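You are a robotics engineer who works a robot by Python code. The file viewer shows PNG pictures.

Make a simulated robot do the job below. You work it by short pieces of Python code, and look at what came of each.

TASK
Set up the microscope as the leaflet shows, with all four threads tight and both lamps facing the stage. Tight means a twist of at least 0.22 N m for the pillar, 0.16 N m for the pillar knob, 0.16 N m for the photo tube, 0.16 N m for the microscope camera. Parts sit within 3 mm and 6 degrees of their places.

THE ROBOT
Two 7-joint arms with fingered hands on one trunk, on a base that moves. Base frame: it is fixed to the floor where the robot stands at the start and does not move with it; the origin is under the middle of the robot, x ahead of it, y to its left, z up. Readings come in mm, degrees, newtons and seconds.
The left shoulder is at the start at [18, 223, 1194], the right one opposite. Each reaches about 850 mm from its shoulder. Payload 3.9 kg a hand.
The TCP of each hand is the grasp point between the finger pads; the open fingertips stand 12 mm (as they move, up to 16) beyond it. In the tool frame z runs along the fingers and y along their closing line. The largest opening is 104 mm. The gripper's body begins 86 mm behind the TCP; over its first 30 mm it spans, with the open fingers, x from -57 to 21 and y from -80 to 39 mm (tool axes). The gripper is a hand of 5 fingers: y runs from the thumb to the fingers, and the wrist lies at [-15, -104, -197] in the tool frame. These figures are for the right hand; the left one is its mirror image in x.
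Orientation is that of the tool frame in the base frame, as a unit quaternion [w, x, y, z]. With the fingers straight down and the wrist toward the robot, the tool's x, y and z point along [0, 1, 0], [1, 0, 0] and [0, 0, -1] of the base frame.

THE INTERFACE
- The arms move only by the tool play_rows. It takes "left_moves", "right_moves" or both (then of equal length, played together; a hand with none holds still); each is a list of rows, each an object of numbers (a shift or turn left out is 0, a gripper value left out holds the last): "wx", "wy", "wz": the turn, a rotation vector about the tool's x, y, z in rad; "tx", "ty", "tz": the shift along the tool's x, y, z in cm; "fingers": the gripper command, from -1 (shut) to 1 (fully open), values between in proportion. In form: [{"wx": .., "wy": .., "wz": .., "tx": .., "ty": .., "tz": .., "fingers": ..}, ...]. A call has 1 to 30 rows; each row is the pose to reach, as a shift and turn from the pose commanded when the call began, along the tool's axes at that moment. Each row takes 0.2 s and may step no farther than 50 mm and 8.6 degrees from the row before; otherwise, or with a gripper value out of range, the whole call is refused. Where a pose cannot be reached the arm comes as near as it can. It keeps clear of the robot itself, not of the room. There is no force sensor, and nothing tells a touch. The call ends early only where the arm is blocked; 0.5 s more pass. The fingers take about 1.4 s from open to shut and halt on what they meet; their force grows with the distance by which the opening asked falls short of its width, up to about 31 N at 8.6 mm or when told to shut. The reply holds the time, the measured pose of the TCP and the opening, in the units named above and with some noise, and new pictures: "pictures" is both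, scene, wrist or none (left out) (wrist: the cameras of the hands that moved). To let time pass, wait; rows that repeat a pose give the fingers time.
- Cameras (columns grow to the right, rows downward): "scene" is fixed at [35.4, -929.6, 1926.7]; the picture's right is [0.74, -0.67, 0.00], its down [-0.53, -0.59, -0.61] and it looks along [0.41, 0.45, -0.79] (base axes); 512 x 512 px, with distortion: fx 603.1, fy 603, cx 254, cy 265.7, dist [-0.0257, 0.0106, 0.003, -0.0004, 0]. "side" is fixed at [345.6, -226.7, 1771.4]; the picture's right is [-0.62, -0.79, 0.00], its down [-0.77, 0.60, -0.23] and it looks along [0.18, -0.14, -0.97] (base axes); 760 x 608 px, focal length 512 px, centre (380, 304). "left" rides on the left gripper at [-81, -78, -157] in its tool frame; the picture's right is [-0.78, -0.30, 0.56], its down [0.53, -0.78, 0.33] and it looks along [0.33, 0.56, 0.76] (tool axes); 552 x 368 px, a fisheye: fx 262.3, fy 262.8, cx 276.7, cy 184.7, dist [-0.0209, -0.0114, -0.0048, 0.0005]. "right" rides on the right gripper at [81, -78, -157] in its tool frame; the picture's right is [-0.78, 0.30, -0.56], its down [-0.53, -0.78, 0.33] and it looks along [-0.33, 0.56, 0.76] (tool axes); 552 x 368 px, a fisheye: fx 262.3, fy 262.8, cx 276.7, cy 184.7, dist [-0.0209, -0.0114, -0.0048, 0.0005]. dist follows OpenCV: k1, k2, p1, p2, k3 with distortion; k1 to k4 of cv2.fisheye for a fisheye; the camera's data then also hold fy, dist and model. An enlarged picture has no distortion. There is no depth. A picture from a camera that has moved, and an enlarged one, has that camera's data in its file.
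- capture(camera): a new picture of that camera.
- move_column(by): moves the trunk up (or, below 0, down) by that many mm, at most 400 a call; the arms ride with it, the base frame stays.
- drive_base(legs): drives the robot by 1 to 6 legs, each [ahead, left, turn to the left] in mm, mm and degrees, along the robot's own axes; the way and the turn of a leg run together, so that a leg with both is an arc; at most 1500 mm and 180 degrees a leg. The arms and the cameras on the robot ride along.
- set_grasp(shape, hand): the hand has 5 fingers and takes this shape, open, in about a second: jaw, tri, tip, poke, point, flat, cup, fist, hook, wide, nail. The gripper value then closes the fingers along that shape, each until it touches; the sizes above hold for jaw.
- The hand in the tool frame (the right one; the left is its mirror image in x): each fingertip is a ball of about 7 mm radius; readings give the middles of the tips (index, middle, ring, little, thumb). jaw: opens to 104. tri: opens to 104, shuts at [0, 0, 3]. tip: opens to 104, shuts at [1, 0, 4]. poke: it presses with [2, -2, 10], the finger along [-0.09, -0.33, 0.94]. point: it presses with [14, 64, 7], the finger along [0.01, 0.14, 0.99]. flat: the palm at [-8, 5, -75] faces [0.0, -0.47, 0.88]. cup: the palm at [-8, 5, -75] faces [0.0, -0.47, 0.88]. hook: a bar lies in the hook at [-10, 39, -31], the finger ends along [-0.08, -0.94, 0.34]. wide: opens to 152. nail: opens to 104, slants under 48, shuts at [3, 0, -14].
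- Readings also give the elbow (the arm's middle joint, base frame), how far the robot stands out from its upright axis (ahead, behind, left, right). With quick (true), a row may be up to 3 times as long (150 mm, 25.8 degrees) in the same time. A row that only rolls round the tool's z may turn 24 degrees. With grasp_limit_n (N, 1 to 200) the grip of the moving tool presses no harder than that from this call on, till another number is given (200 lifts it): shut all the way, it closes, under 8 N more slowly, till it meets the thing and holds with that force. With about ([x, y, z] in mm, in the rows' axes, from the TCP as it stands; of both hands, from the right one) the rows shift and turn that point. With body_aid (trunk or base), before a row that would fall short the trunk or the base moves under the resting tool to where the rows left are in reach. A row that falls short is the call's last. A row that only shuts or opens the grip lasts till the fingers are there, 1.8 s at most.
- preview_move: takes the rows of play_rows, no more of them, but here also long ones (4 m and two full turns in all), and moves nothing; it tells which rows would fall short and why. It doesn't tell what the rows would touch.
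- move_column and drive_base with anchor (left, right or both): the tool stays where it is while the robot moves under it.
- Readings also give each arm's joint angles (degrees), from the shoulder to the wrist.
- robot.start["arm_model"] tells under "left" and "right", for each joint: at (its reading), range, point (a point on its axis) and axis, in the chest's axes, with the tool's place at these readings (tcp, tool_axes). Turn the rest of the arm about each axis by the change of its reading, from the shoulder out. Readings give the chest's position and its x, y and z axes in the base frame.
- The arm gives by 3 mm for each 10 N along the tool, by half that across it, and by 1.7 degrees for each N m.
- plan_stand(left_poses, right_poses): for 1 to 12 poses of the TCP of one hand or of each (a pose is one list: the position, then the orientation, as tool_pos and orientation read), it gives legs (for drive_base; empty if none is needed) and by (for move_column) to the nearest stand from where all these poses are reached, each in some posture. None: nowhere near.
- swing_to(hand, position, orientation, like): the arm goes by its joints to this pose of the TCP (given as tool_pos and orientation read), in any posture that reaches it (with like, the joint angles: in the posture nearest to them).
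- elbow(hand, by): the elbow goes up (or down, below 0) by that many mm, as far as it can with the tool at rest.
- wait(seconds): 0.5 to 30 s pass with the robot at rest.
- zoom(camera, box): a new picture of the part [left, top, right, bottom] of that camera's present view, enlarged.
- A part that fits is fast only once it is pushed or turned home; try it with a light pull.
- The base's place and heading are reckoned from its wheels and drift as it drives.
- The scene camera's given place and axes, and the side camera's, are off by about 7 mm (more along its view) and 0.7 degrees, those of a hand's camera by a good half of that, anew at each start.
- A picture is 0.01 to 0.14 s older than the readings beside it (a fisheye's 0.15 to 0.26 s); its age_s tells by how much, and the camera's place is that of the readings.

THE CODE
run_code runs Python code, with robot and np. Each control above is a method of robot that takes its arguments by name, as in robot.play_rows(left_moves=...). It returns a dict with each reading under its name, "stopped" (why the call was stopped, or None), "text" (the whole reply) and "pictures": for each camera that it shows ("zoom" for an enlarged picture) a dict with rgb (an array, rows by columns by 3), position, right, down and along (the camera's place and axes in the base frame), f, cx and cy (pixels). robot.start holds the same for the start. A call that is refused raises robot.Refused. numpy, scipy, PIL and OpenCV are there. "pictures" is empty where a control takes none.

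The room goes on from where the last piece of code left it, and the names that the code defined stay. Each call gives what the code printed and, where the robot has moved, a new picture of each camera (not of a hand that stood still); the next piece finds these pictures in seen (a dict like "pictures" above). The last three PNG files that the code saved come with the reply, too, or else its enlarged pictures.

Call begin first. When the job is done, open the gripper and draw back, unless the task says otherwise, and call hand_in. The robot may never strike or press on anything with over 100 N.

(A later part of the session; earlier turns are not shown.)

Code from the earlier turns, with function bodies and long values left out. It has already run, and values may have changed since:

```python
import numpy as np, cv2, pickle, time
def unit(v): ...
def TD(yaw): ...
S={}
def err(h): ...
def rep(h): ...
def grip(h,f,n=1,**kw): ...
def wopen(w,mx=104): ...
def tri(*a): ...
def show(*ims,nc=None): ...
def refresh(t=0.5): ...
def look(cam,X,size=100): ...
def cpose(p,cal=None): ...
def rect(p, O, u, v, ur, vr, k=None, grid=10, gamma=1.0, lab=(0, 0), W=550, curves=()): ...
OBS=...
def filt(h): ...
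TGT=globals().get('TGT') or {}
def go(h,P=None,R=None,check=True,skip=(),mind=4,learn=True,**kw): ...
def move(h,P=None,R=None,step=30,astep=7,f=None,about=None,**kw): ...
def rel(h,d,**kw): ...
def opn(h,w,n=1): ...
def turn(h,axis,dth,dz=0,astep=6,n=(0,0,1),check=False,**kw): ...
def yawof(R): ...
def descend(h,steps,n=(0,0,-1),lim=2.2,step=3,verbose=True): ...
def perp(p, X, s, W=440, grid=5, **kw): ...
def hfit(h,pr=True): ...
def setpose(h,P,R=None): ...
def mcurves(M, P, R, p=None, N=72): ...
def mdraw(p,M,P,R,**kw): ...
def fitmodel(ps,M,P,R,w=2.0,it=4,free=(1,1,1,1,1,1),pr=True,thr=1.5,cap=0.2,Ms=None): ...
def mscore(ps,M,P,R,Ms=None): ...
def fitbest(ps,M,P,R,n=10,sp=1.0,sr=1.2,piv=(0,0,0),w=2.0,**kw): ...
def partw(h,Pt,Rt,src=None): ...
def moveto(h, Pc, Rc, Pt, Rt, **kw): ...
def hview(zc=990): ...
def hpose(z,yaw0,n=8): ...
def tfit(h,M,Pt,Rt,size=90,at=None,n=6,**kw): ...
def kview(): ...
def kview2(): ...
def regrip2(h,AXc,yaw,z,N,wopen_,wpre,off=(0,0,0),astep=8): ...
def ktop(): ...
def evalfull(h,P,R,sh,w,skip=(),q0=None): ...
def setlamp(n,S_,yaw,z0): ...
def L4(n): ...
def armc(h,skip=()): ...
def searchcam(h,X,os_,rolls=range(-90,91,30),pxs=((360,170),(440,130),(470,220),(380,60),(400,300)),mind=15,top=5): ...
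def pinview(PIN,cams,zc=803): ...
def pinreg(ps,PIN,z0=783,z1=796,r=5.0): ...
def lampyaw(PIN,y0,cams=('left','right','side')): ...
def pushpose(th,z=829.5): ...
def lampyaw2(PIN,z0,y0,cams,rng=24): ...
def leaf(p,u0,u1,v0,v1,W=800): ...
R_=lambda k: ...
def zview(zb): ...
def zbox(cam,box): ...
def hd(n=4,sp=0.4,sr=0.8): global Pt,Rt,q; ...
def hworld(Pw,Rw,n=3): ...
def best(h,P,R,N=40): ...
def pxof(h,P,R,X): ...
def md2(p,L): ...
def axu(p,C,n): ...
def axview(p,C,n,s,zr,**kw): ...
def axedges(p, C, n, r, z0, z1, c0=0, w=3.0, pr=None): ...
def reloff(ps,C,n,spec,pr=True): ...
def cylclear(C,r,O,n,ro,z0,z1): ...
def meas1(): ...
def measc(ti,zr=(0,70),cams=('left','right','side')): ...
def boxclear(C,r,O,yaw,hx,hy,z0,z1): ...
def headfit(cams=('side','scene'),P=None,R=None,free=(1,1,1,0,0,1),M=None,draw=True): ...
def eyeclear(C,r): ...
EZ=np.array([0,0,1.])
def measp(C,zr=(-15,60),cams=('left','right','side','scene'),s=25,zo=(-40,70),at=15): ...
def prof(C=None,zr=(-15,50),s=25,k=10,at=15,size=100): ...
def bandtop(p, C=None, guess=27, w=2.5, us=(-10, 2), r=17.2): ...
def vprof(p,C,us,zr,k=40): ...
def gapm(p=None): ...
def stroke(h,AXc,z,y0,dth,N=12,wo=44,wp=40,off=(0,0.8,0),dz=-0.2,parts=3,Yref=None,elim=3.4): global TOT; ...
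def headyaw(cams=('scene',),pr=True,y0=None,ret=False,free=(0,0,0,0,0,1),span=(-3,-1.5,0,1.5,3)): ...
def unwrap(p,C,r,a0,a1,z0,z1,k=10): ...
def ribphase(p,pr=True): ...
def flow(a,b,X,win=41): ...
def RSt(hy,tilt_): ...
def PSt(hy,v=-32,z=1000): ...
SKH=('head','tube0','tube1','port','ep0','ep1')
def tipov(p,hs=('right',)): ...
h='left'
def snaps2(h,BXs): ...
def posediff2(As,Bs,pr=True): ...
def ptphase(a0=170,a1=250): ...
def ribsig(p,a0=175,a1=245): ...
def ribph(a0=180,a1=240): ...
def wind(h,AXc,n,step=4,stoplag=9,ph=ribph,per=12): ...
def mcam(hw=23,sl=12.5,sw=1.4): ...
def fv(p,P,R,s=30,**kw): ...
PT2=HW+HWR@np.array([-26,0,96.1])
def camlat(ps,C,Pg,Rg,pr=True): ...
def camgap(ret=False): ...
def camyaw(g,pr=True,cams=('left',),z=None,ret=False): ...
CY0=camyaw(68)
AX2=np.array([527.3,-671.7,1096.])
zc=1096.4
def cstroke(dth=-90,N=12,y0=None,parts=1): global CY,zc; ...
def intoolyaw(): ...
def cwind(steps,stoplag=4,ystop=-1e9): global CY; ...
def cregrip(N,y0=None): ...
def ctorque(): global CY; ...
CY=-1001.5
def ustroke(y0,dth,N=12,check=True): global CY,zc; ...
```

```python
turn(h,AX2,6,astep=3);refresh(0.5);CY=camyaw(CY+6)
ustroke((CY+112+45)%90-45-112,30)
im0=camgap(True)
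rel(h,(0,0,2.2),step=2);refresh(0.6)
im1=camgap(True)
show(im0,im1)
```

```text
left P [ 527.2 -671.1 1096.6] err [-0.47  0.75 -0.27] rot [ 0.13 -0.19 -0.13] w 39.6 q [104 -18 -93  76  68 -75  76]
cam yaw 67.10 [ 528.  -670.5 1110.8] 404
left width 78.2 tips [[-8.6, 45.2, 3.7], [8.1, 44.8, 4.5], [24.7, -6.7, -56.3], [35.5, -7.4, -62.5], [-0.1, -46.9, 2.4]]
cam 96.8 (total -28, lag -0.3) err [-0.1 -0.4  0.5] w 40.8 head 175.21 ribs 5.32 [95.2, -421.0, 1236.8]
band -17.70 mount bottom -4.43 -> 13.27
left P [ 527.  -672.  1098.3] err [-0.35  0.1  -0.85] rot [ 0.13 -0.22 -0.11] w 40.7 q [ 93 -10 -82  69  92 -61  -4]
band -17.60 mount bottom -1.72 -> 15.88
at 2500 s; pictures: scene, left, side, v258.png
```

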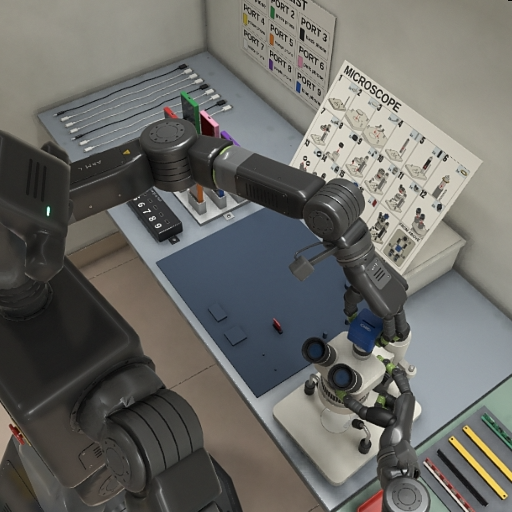

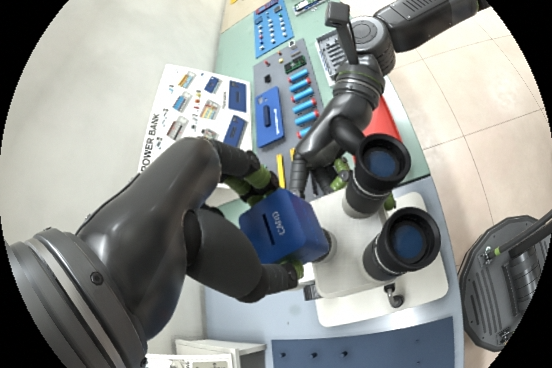

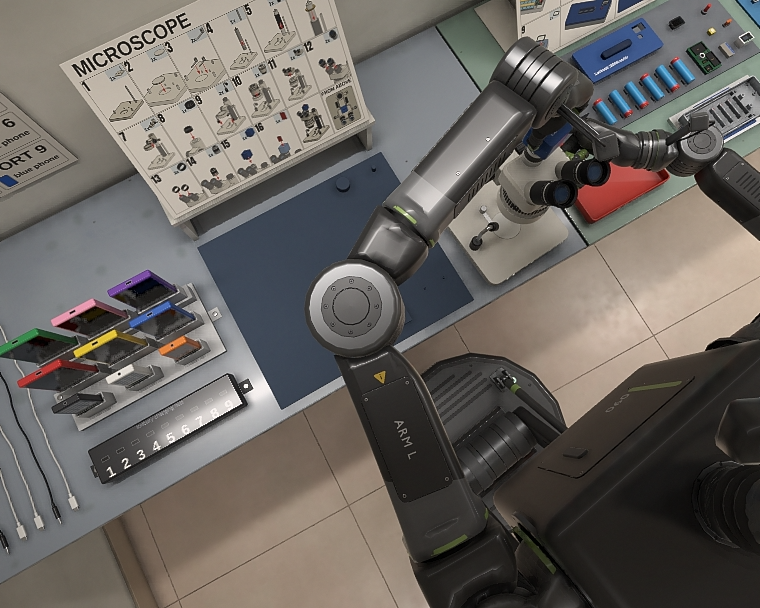

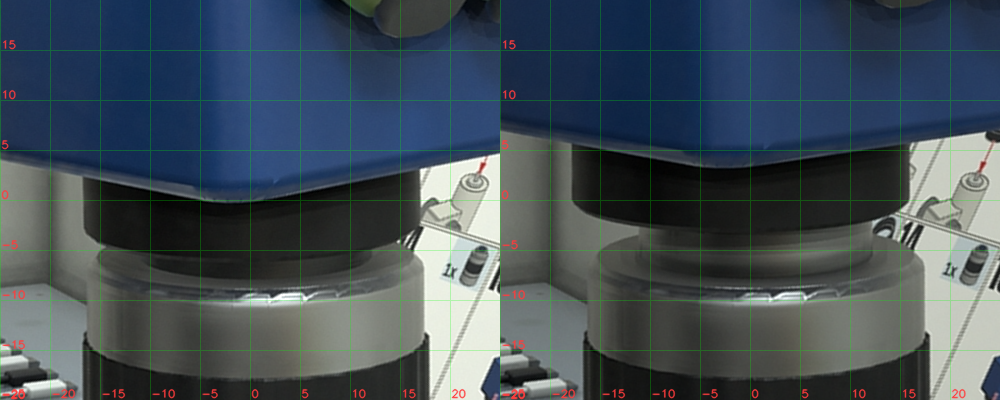

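```python
turn(h,TGT[h][0],-17.6,astep=3);rel(h,(1.0,-0.4,0),step=2);refresh(0.7)
Pg=np.array([PT2[0],PT2[1],1113.0])
y,Pg,Rg,_=camyaw(79.2,z=1113.0,ret=True);Pg[2]=1112.5
ps={c:look(c,PT2+[0,0,15],120) for c in ('left','right')}
ct,u=axedges(ps['right'],PT2,EZ,17,-14,-8,w=2.5,pr='tube');cm,u=axedges(ps['right'],PT2,EZ,17,-1,3,w=2.5,pr='mount')
ctl,ul=axedges(ps['left'],PT2,EZ,17.45,-29,-20,w=2.5,pr='tube L');print('block L',(Pg-PT2)@ul)
show(camgap(True),axview(ps['left'],PT2,EZ,28,(-60,60),grid=5,k=7))
```

```text
left P [ 527.3 -672.4 1098.2] err [-0.05 -0.3  -0.95] rot [ 0.11 -0.01 -0.06] w 40.7 q [ 90 -14 -76  58 101 -69 -31]
left P [ 527.8 -673.6 1099.9] err [-0.55 -1.1   0.75] rot [-0.01 -0.11 -0.06] w 40.7 q [ 92 -14 -79  58 104 -68 -31]
cam yaw 79.75 [ 527.7 -672.8 1113. ] 400
tube centre 0.50 r 16.96 (exp 17.06) slopes 4.5 -5.0 edges -16.46 17.46 sc 1.7 2.4 u [ 0.82 -0.57  0.  ]
mount centre 0.62 r 16.64 (exp 17.06) slopes -5.0 5.0 edges -16.01 17.26 sc 2.4 2.6 u [ 0.82 -0.57  0.  ]
tube L centre -0.90 r 18.27 (exp 17.67) slopes -5.0 5.0 edges -19.17 17.37 sc 2.1 2.0 u [-0.81 -0.59  0.  ]
block L -0.7800641189665581
band -17.65 mount bottom -1.07 -> 16.57
at 2503 s; pictures: scene, left, side, v259.png
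```

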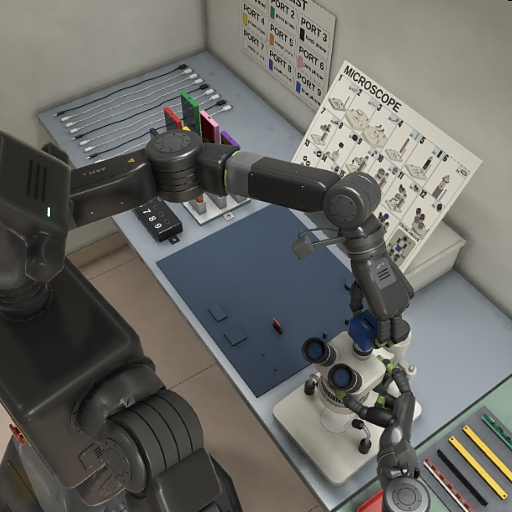

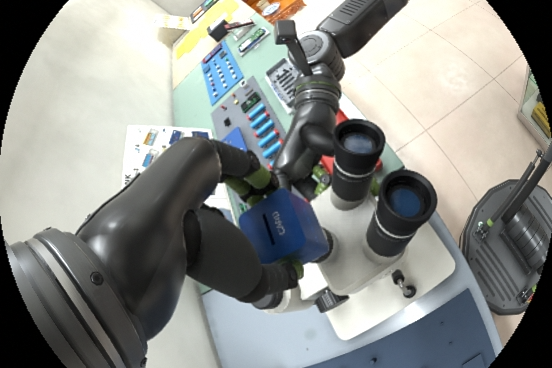

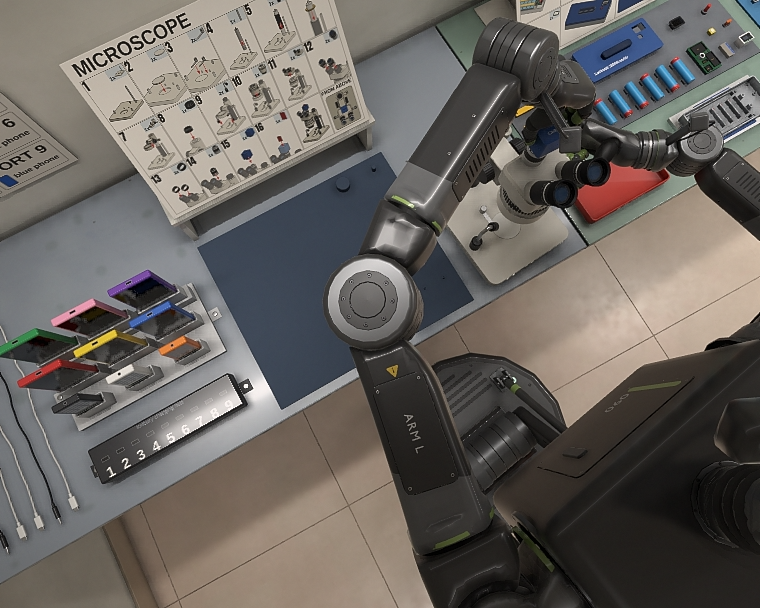

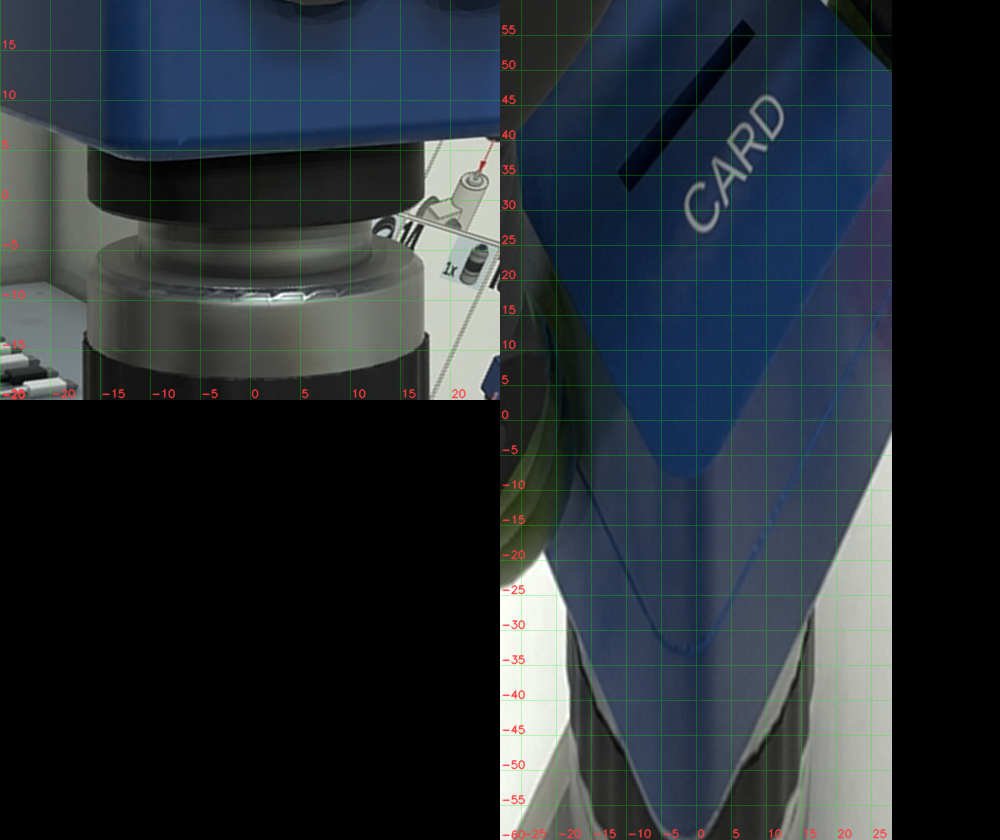

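```python
ims=[]
for dd in (1.8,1.3,1.0):
    ok=descend(h,[dd],lim=2.2);refresh(0.5);ims.append(camgap(True))
    if not ok:break
S['camz']=1110.3
CY=CY0=camyaw(79.5);y=headyaw(free=(1,1,0,0,0,1))
show(*ims,nc=3)
```

```text
z 1096.9 lag -0.5 side [ 1.1 -0.3  0. ] rot [-0.  -0.2 -0.1] w 40.3
band -17.68 mount bottom -4.38 -> 13.30
z 1096.7 lag 0.6 side [ 0.8 -0.2  0. ] rot [-0.  -0.2 -0.1] w 40.3
band -17.77 mount bottom -4.45 -> 13.32
z 1095.4 lag 0.3 side [ 0.6 -0.9  0. ] rot [-0.1 -0.2 -0.1] w 40.3
band -17.73 mount bottom -4.43 -> 13.30
cam yaw 79.77 [ 526.1 -672.  1110.3] 403
head yaw 175.79 [ 502.  -670.8  970.4] [-0.12 -0.15] [1234, 1221, 1102, 832, 823]
at 2506 s; pictures: scene, left, side, v260.png
```

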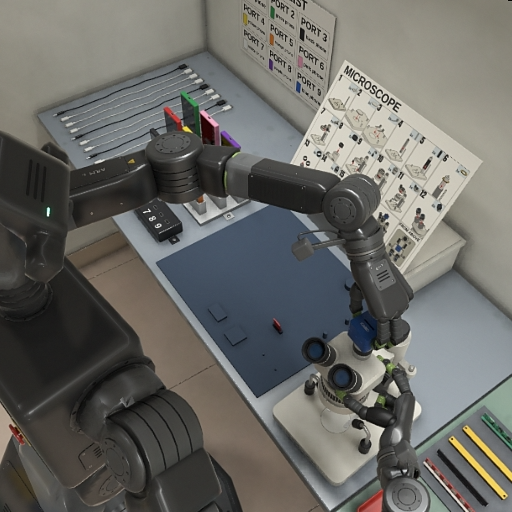

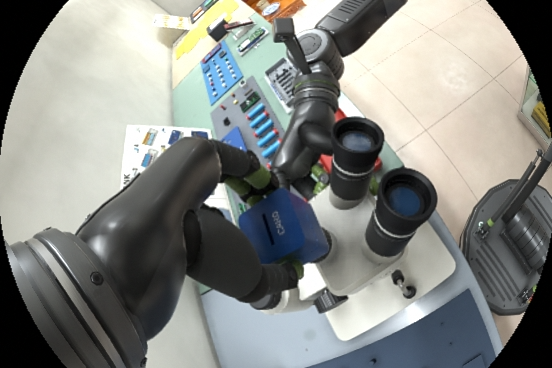

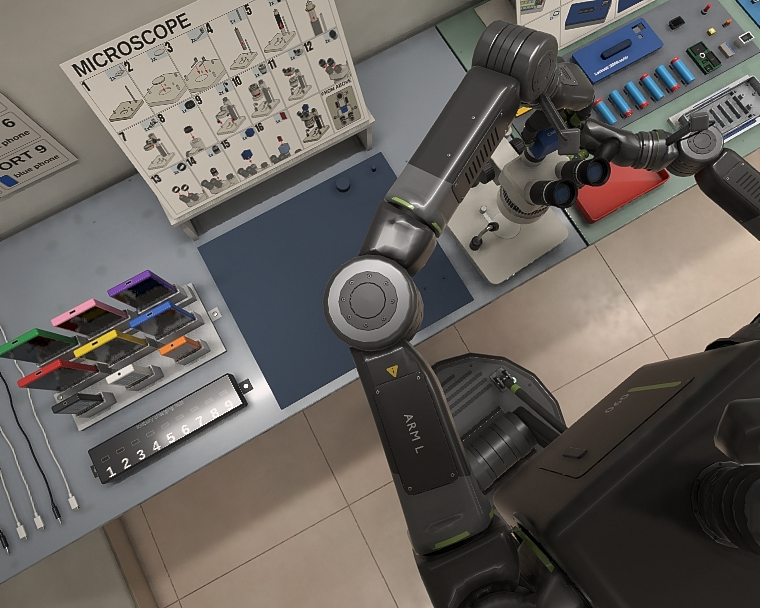

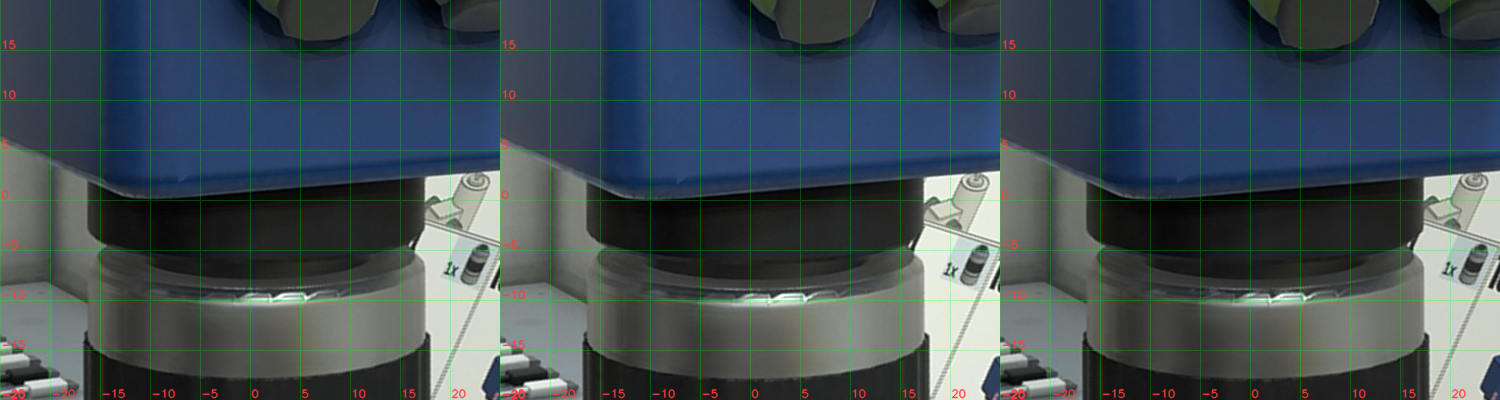

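```python
turn(h,AX2,-14,dz=-0.05,astep=3);refresh(0.5);CY=camyaw(CY-14)
zc=1096.3
for i in range(5):
    ok=cstroke();im=camgap(True)
    if not ok or abs(S['hy']-175.5)>2:break
print(S['r']['left_joint angles'],S['r']['chest position']);show(im)
```

```text
left P [ 528.9 -673.8 1095.1] err [ 0.77 -1.07  0.1 ] rot [-0.27 -0.18  0.01] w 40.3 q [ 90 -19 -75  46 108 -76 -51]
cam yaw 66.72 [ 527.1 -670.9 1110.3] 413
left width 76.1 tips [[-8.5, 44.6, 4.2], [8.2, 44.9, 3.8], [24.3, -7.9, -55.4], [36.4, -8.3, -62.1], [0.6, -46.1, 2.8]]
cam -23.8 (total 104, lag -0.5) err [-0.6 -0.8 -0.6] w 40.1 39.3 thumb [  0.1 -28.3   2.7] head 175.17
band -17.68 mount bottom -4.57 -> 13.10
left width 77.4 tips [[-8.2, 45.2, 3.8], [8.5, 45.0, 4.5], [24.7, -6.8, -56.0], [36.0, -9.3, -62.9], [0.0, -44.9, 2.6]]
cam -115.0 (total 195, lag -1.2) err [-0.2 -1.  -0.5] w 39.3 39.3 thumb [  0.5 -29.3   2.7] head 175.01
band -17.65 mount bottom -4.62 -> 13.02
left width 77.1 tips [[-9.1, 45.0, 4.1], [9.0, 44.9, 3.9], [24.6, -6.1, -56.4], [35.5, -7.7, -62.0], [-0.1, -47.6, 2.9]]
cam -203.4 (total 283, lag 1.7) err [ 0.1 -0.4  0.5] w 39.7 39.9 thumb [ -0.3 -29.1   3.4] head 174.96
band -17.57 mount bottom -4.75 -> 12.82
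left width 76.3 tips [[-8.4, 44.8, 3.9], [9.3, 44.7, 3.8], [24.7, -7.6, -55.6], [36.9, -7.8, -62.3], [-0.1, -45.4, 3.7]]
cam -293.2 (total 373, lag 0.2) err [-0.1  0.8  0.4] w 40.8 39.2 thumb [  0.9 -28.4   2.4] head 175.00
band -17.60 mount bottom -4.88 -> 12.73
left width 76.5 tips [[-8.9, 45.1, 3.4], [8.9, 44.9, 4.5], [25.0, -6.9, -54.9], [35.4, -7.8, -61.3], [-0.4, -46.6, 2.7]]
cam -383.4 (total 463, lag -0.2) err [ 0.3 -0.8  0. ] w 40.4 40.9 thumb [  0.1 -27.7   3.3] head 175.02
band -17.68 mount bottom -0.22 -> 17.45
[87.7, -18.8, -72.1, 48.0, 102.9, -76.9, -48.7] [94.2, -420.5, 1242.8]
at 2573 s; pictures: scene, left, side, v261.png
```

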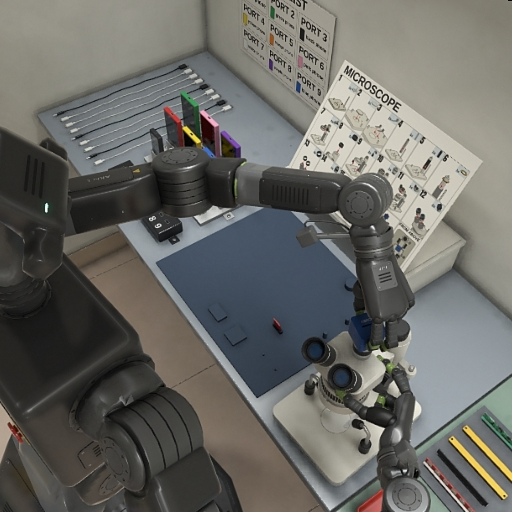

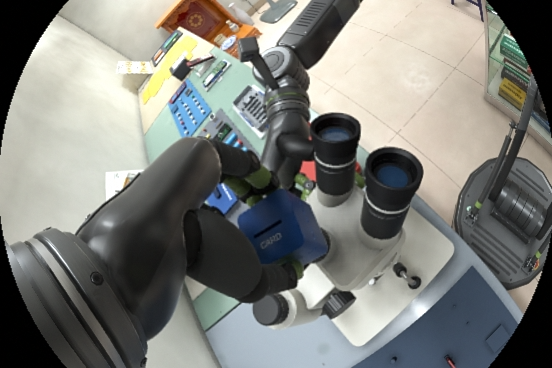

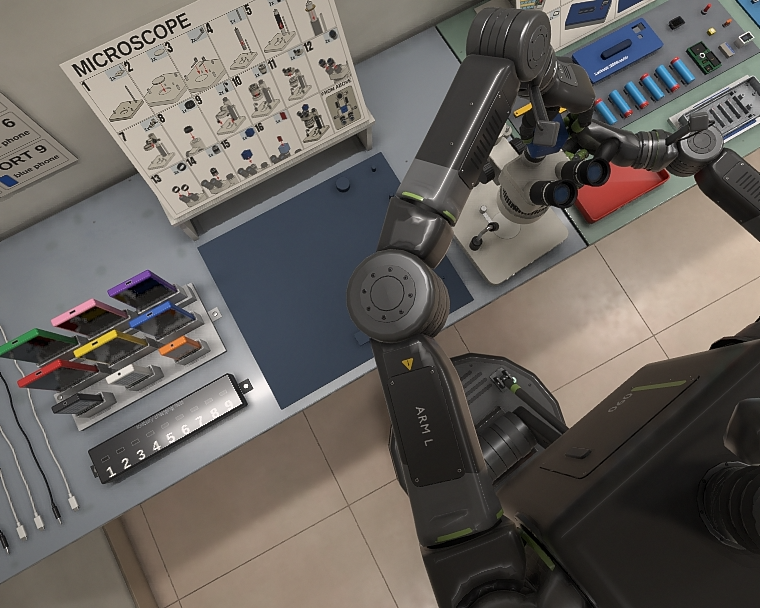

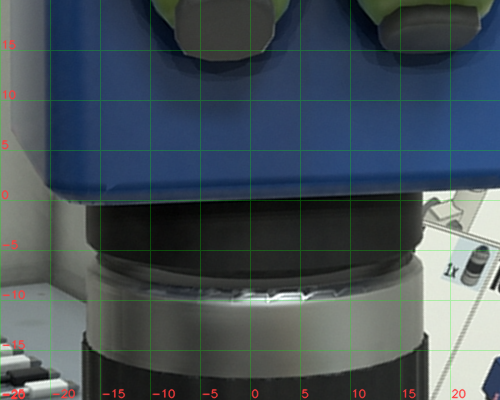

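```python
for i in range(6):
    ok=cstroke(parts=1 if i<4 else 3)
    if not ok or abs(S['hy']-175.5)>2:break
print(S['r']['left_joint angles'],S['r']['chest position']);show(camgap(True))
```

```text
left width 74.9 tips [[-9.3, 44.0, 4.0], [9.5, 45.9, 3.7], [25.0, -6.4, -56.6], [36.0, -8.6, -62.0], [-0.9, -45.8, 3.0]]
cam -472.9 (total 553, lag 0.5) err [0.7 0.6 0.5] w 40.0 38.9 thumb [  0.2 -27.8   3. ] head 175.14
left width 76.1 tips [[-7.6, 44.5, 3.4], [9.1, 45.2, 3.9], [24.7, -6.6, -55.9], [36.8, -7.3, -63.5], [1.2, -46.1, 3.0]]
cam -562.6 (total 642, lag 0.3) err [-0.1 -1.1  0.5] w 39.9 39.8 thumb [ -0.2 -29.2   2.6] head 174.99
left width 76.7 tips [[-9.4, 44.6, 4.2], [9.2, 45.0, 4.2], [24.8, -7.2, -55.2], [36.1, -7.0, -62.9], [0.1, -47.1, 2.7]]
cam -652.3 (total 732, lag 0.2) err [ 0.4  0.1 -0.1] w 39.7 40.5 thumb [  0.1 -29.3   3. ] head 175.12
left width 74.1 tips [[-9.3, 45.0, 4.1], [9.4, 45.1, 3.8], [25.2, -6.3, -56.7], [36.5, -7.6, -63.5], [0.3, -46.2, 2.7]]
cam -742.5 (total 822, lag -0.2) err [ 0.6 -0.7  0.4] w 39.7 38.9 thumb [  0.9 -28.4   3.3] head 174.97
left width 75.2 tips [[-7.6, 44.4, 2.8], [9.2, 45.1, 4.3], [25.4, -6.4, -57.2], [36.0, -8.2, -62.7], [0.2, -46.2, 3.2]]
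cam -772.3 (total 852, lag 0.2) err [-0.4  0.8  0.4] w 40.4 40.0 thumb [  1.6 -28.1   3.3] head 175.02
cam -802.2 (total 882, lag 0.1) err [-0.2  0.5  0.5] w 40.4 40.0 thumb [  1.6 -28.1   3.3] head 174.96
cam -832.7 (total 912, lag -0.5) err [ 1.  -0.  -0.9] w 40.4 40.7 thumb [  1.6 -28.1   3.3] head 175.01
left width 76.2 tips [[-7.3, 45.1, 3.9], [8.9, 45.4, 4.1], [25.0, -7.6, -55.9], [35.8, -8.3, -61.9], [-0.7, -46.4, 3.2]]
cam -860.9 (total 941, lag 1.7) err [-0.3 -0.4 -0.1] w 41.1 40.6 thumb [ -0.2 -28.9   2.9] head 175.05
cam -892.9 (total 973, lag -2.0) err [-0.6 -0.3 -0. ] w 41.1 40.3 thumb [ -0.4 -28.    3.4] head 175.03
cam -922.7 (total 1002, lag 0.3) err [-0.3 -0.1 -0.6] w 41.1 40.2 thumb [ -0.4 -28.    3.4] head 175.01
[87.5, -18.4, -72.5, 48.9, 102.7, -76.2, -47.8] [94.2, -420.4, 1242.2]
band -17.57 mount bottom -8.27 -> 9.30
at 2656 s; pictures: scene, side, v262.png
```

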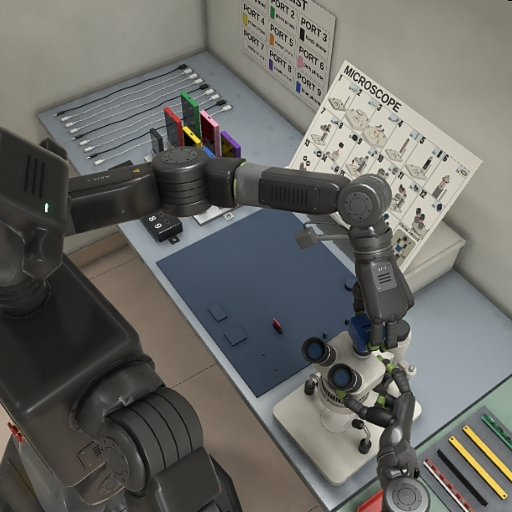

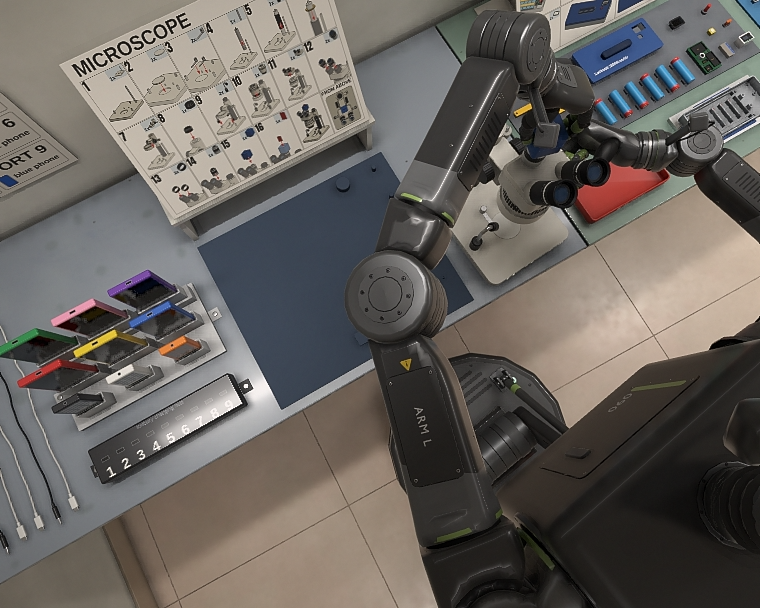

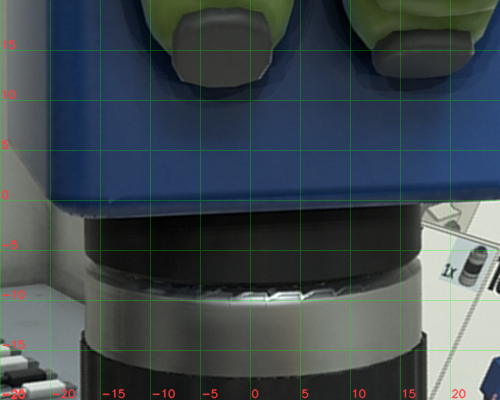

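```python
cregrip(20)
r=cwind([15,15,15,8,6,5,4,3,2],stoplag=7,ystop=-993.3)
A=ctorque();headyaw(free=(1,1,0,0,0,1));print('ribs',ribph())
show(*[cv2.resize(a['rgb'],(400,400)) for a in A],nc=4)
```

```text
left width 76.3 tips [[-9.1, 44.5, 4.5], [9.3, 45.0, 4.3], [24.4, -6.5, -57.6], [36.0, -7.9, -63.4], [-0.1, -45.4, 2.9]]
left width 39.2 tips [[-8.9, 28.1, 3.8], [8.2, 27.1, 3.5], [25.0, -6.0, -64.8], [36.8, -5.3, -70.0], [0.3, -27.6, 2.8]]
start -922.3 0.4
cam -936.5 (=143.5) lag 0.7 [ -0.4  -0.4 -13.9] err [-0.4  0.  -0. ] [ 0.05 -0.1   0.13] tips [-8.9 28.1] [ 9.2 26.8] [  0.3 -27.6]
cam -951.2 (=128.8) lag 0.7 [ -0.6  -0.4 -14.1] err [-0.1  0.  -0.2] [ 0.29 -0.14  0.37] tips [-8.9 28.1] [ 9.2 26.8] [  0.3 -27.6]
cam -968.3 (=111.7) lag -1.1 [ -0.1  -0.1 -13.5] err [-0.3 -0.   0. ] [0.2  0.16 0.04] tips [-8.9 28.1] [ 7.6 26.8] [  0.7 -27.5]
cam -974.1 (=105.9) lag 1.3 [ -1.   -0.1 -13.7] err [0.  0.2 0.2] [ 0.24 -0.09 -0.08] tips [-8.9 28.1] [ 7.6 26.8] [ -0.8 -27.5]
cam -979.9 (=100.1) lag 1.5 [ -0.9  -0.1 -13.9] err [-0.1  0.2 -0. ] [ 0.12 -0.11 -0.07] tips [-7.5 26.8] [ 7.6 26.8] [ -0.8 -27.5]
cam -984.1 (=95.9) lag 2.2 [ -1.   -0.1 -14. ] err [ 0.1 -0.  -0.2] [0.11 0.23 0.11] tips [-7.5 26.8] [ 7.6 26.8] [ -0.8 -27.5]
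cam -987.4 (=92.6) lag 2.7 [ -1.   0. -14.] err [ 0.   0.1 -0.1] [ 0.11 -0.12  0.21] tips [-8.2 28.1] [ 9.3 27.3] [ -0.8 -27.5]
cam -990.1 (=89.9) lag 3.1 [ -0.4   0.6 -13.3] err [ 0.1  0.5 -0. ] [ 0.11 -0.12  0.12] tips [-8.2 28.1] [ 9.3 27.3] [ -0.8 -27.5]
cam -991.8 (=88.2) lag 3.1 [ -0.3   0.3 -13.2] err [-0.1 -0.   0. ] [ 0.11 -0.01  0.4 ] tips [-8.9 27.7] [ 9.3 27.3] [ -0.3 -27.8]
left width 56.4 tips [[-9.3, 35.1, 4.3], [9.5, 35.2, 4.7], [24.8, -6.8, -55.8], [36.3, -7.7, -62.9], [-0.7, -36.0, 2.6]]
moved [-0.01  0.43 -0.93] turned [-0.039, -0.004, -0.442] n [75, 50, 22, 24] med px 0.07 => torque 0.26
moved [-0.01  0.54 -0.89] turned [-0.041, -0.007, -0.442] n [75, 50] med px 0.04 => torque 0.26
cam yaw -992.81 [ 527.7 -672.  1107.6] 416
head yaw 175.55 [ 501.9 -670.7  970.4] [-0.12 -0.15] [1234, 1205, 1187, 839, 830]
ribs 4.421670643064824
at 2682 s; pictures: scene, left, side, v263.png
```

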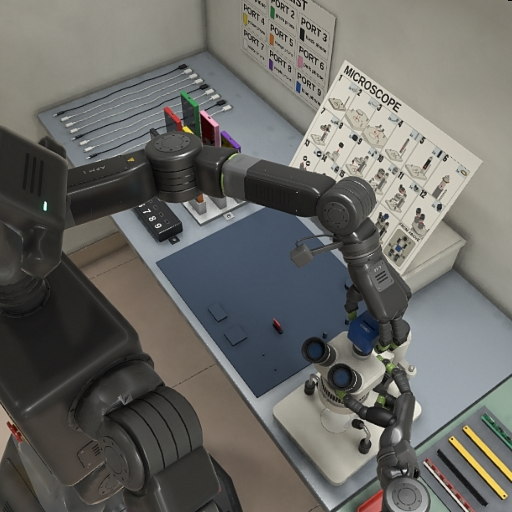

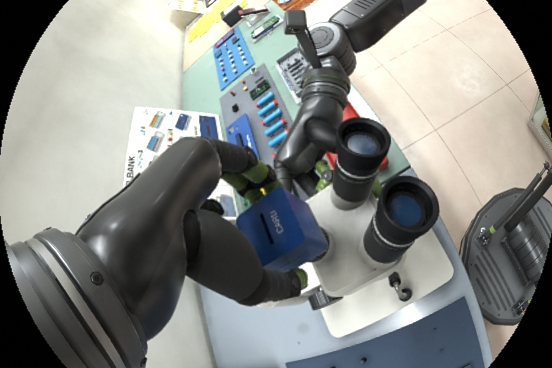

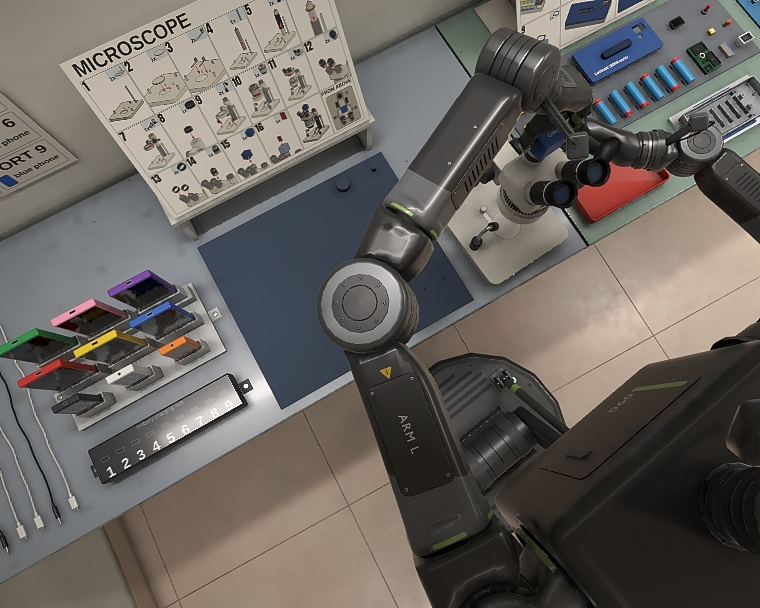

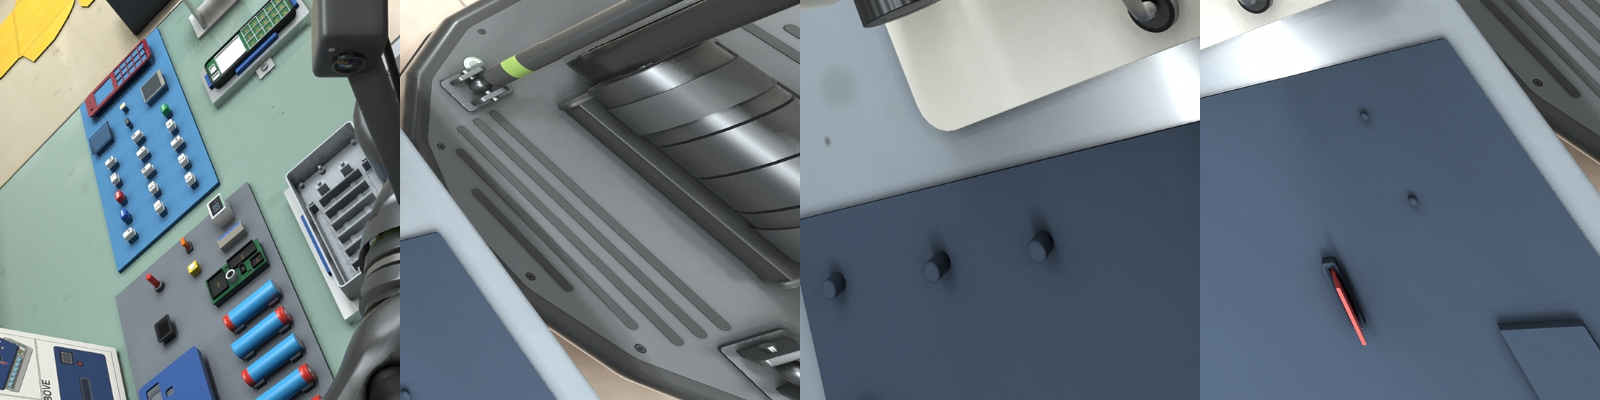

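```python
opn(h,62)
rel(h,(0,0,55),step=10)
OBS['cam2']=(PT2[0],PT2[1],31,1060,1108)
go(h,(550,-520,1170),TD(-60),step=20)
RS=TGT['right'][1];PS=TGT['right'][0].copy()
opn('right',104)
go('right',PS-RS[:,2]*40,RS,step=8,skip=SKH)
go('right',PS-RS[:,2]*110,RS,step=14,skip=SKH)
go(h,(560,-380,1000),TD(-30),step=25)
go(h,(560,-395,880),TD(-10),step=25)
refresh(0.6)
CD0=np.array([570,-430.4,783])
a=look('left',CD0,60);b=look('scene',CD0,60);c=zbox('side',[262,118,310,178])
print(S['r']['chest position'])
show(a['rgb'],b['rgb'],c['rgb'],nc=2)
```

```text
left width 61.5 tips [[-8.8, 38.8, 3.6], [8.7, 37.6, 3.5], [25.0, -7.6, -54.6], [36.4, -8.9, -62.4], [-0.1, -37.5, 3.1]]
left P [ 527.2 -673.  1147.4] err [-0.06 -0.9  -1.15] rot [ 0.22 -0.13 -0.06] w 61.6 q [100 -13 -84  58 111 -64 -26]
left P [ 549.5 -518.2 1171.2] err [-0.5  1.8  1.2] rot [ 0.11  0.03 -0.2 ] w 61.6 q [113  16 -95  95  98 -55  22]
right width 102.7 tips [[8.1, 56.8, 1.9], [-9.1, 59.2, 3.8], [-24.9, -7.0, -56.9], [-36.8, -8.6, -61.8], [-0.1, -59.8, 1.6]]
right P [ 496.4 -739.4 1007.3] err [-0.41  0.52 -0.01] rot [ 0.06 -0.11 -0.14] w 102.7 q [-22  50  18 101 133 -51  -1]
right P [ 489.4 -808.9 1019.6] err [-2.12 -0.25  0.13] rot [ 0.06 -0.11 -0.14] w 102.7 q [-21  53  24  91 137 -62  -3]
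left P [ 559.8 -380.2  999.8] err [-0.2 -0.2 -0.2] rot [0.26 0.02 0.  ] w 61.6 q [ 101   33 -112  116   55  -53   69]
left P [ 560.3 -394.8  882.7] err [0.3 0.2 2.7] rot [ 0.16 -0.01 -0.14] w 61.6 q [  85   22 -115  108   35  -66   97]
[93.4, -419.3, 1243.9]
at 2695 s; pictures: scene, right, left, side, v264.png
```

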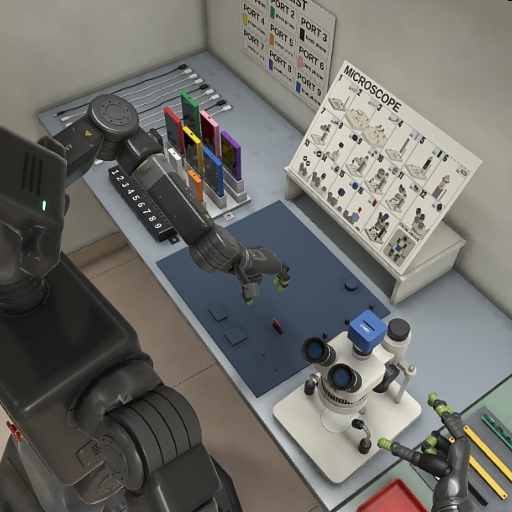

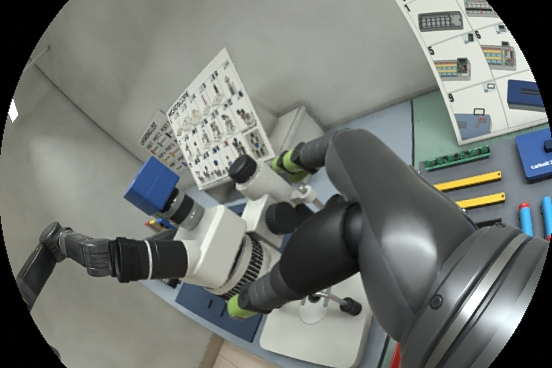

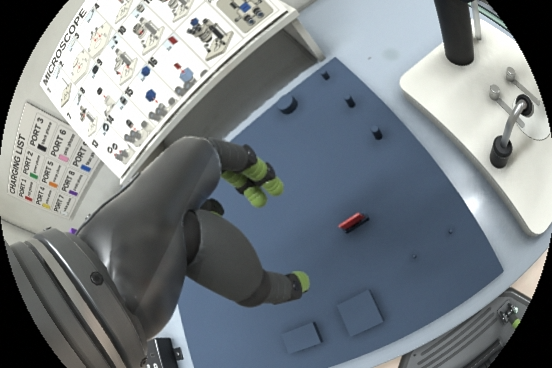

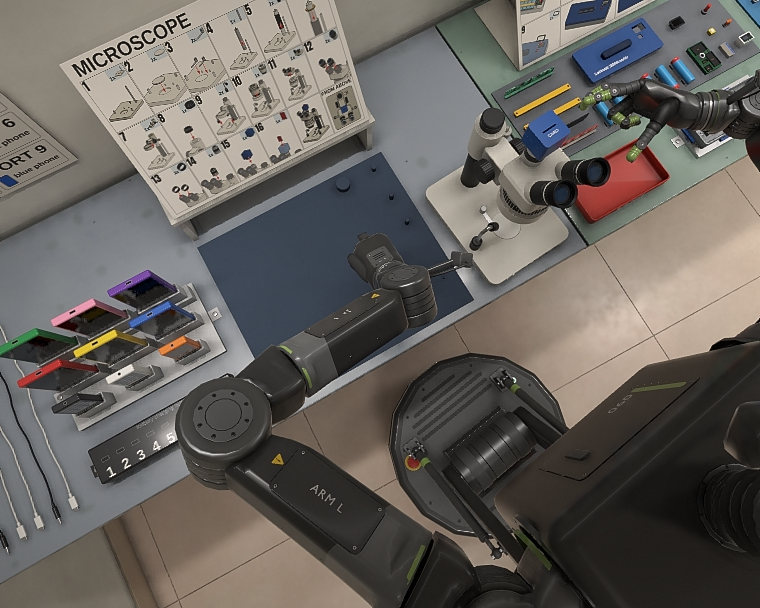

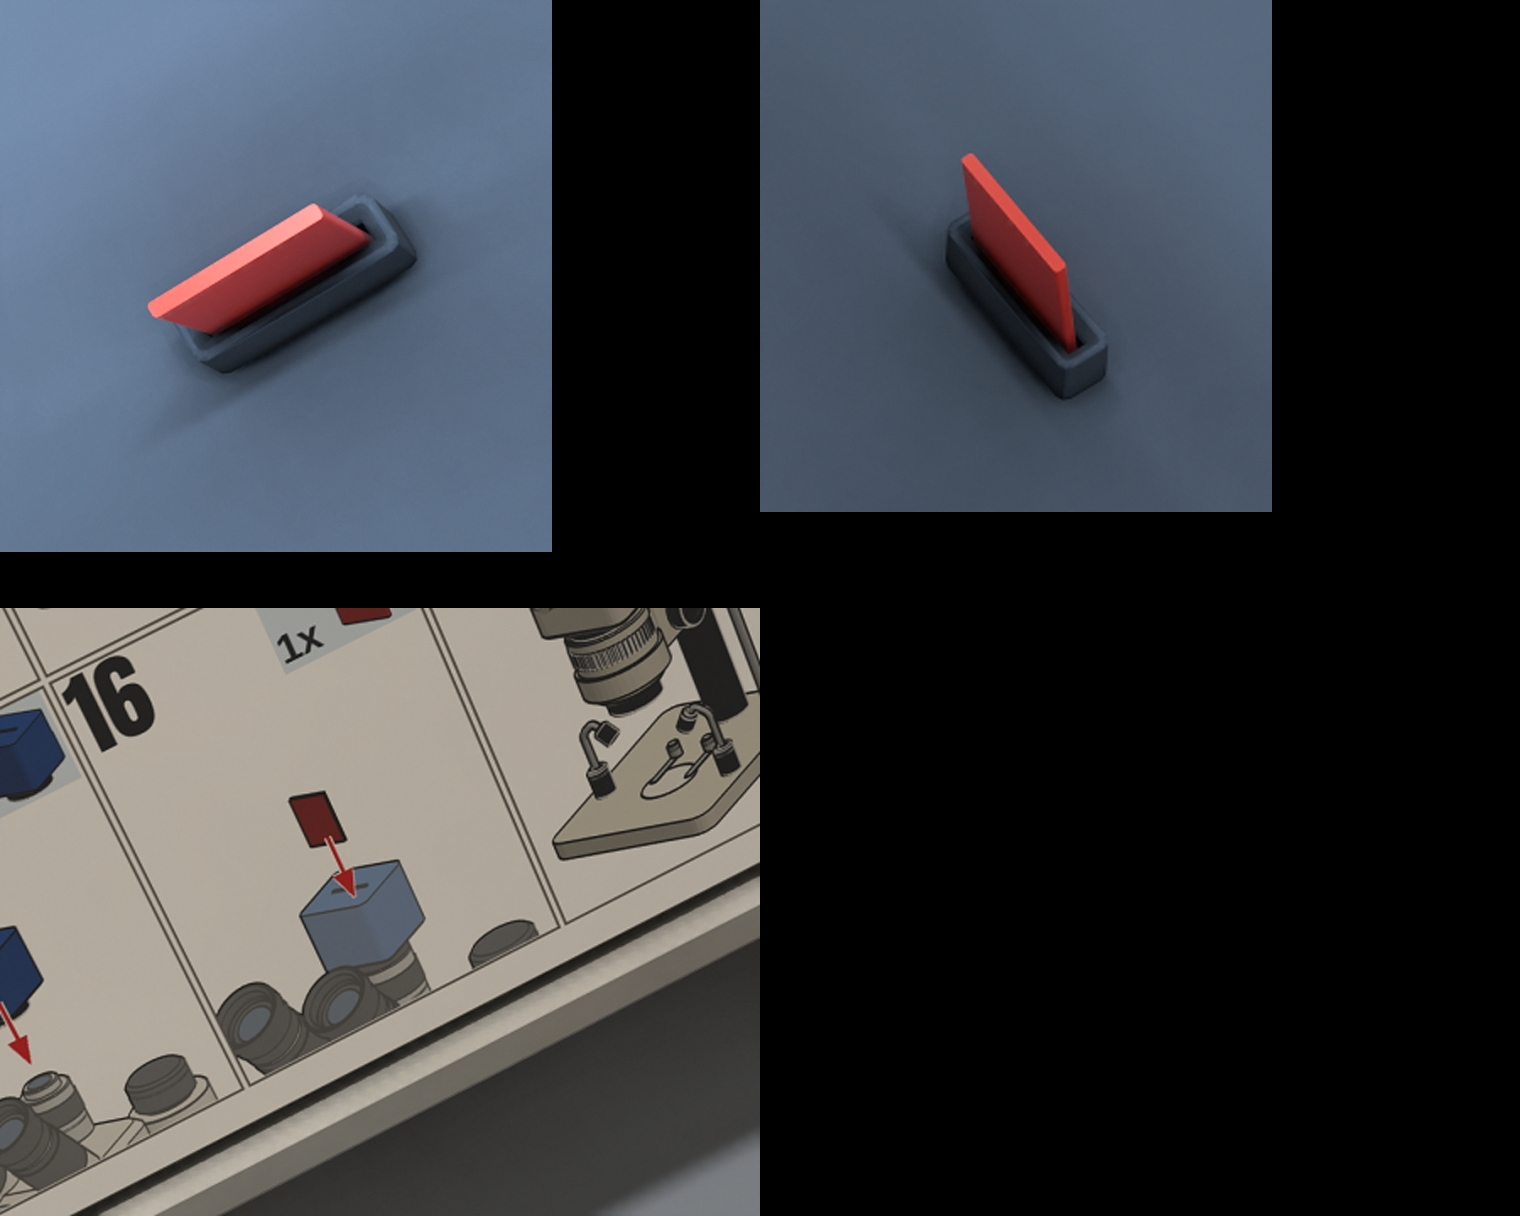

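```python
A1,_=tri((a,(154,311)),(b,(208,157)));A2,_=tri((a,(317,209)),(b,(302,265)));B2,_=tri((a,(368,236)),(b,(312,347)))
print(A1,A2,B2,np.linalg.norm(A1-A2),unit(A2-B2))
def mcard(p,P,R,L=18,hw=12,ht=1.05,top=True,bot=False,Lc=32):
    o,_=cpose(p);ol=R.T@(o-P);sy=1 if ol[1]>0 else -1;sx=1 if ol[0]>0 else -1;M=[]
    if top:M+=[('l',(-hw+1,ht,0),(hw-1,ht,0)),('l',(-hw+1,-ht,0),(hw-1,-ht,0))] if ol[2]>0 else [('l',(-hw+1,sy*ht,0),(hw-1,sy*ht,0))]
    z0,z1=(-1,-L) if np.isscalar(L) else L
    M+=[('l',(-sx*(hw-0.15),sy*(ht-0.15),z0),(-sx*(hw-0.15),sy*(ht-0.15),z1)),('l',(sx*(hw-0.15),-sy*(ht-0.15),z0),(sx*(hw-0.15),-sy*(ht-0.15),z1))]
    if bot:M+=[('l',(-hw+1,sy*ht,-Lc),(hw-1,sy*ht,-Lc))]
    return M
xa=unit(A1-A2);za=unit(A2-B2);za=unit(za-xa*(za@xa));Rk=np.array([xa,np.cross(za,xa),za]).T;Pk=(A1+A2)/2
cs=look('side',CD0,60)
ps=[a,b];Ms=[mcard(p,Pk,Rk) for p in ps]
Pk,Rk=fitmodel(ps,None,Pk,Rk,w=0.8,Ms=Ms)
print(Pk-Rk[:,2]*32)
show(mdraw(a,Ms[0],Pk,Rk),mdraw(b,Ms[1],Pk,Rk),rect(a,Pk,Rk[:,0],Rk[:,2],(-20,20),(-35,5),grid=5),nc=3)
```

```text
[ 570.5  -418.66  795.41] [ 567.18 -441.98  796.45] [ 569.83 -442.71  771.94] 23.578951987942506 [-0.11  0.03  0.99]
model [ 568.67 -430.28  796.04] tilt [-6.34  1.55] yaw 81.72 med 0.04 N 198 in 198
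[ 572.2  -431.14  764.25]
at 2695 s; pictures: v265.png
```

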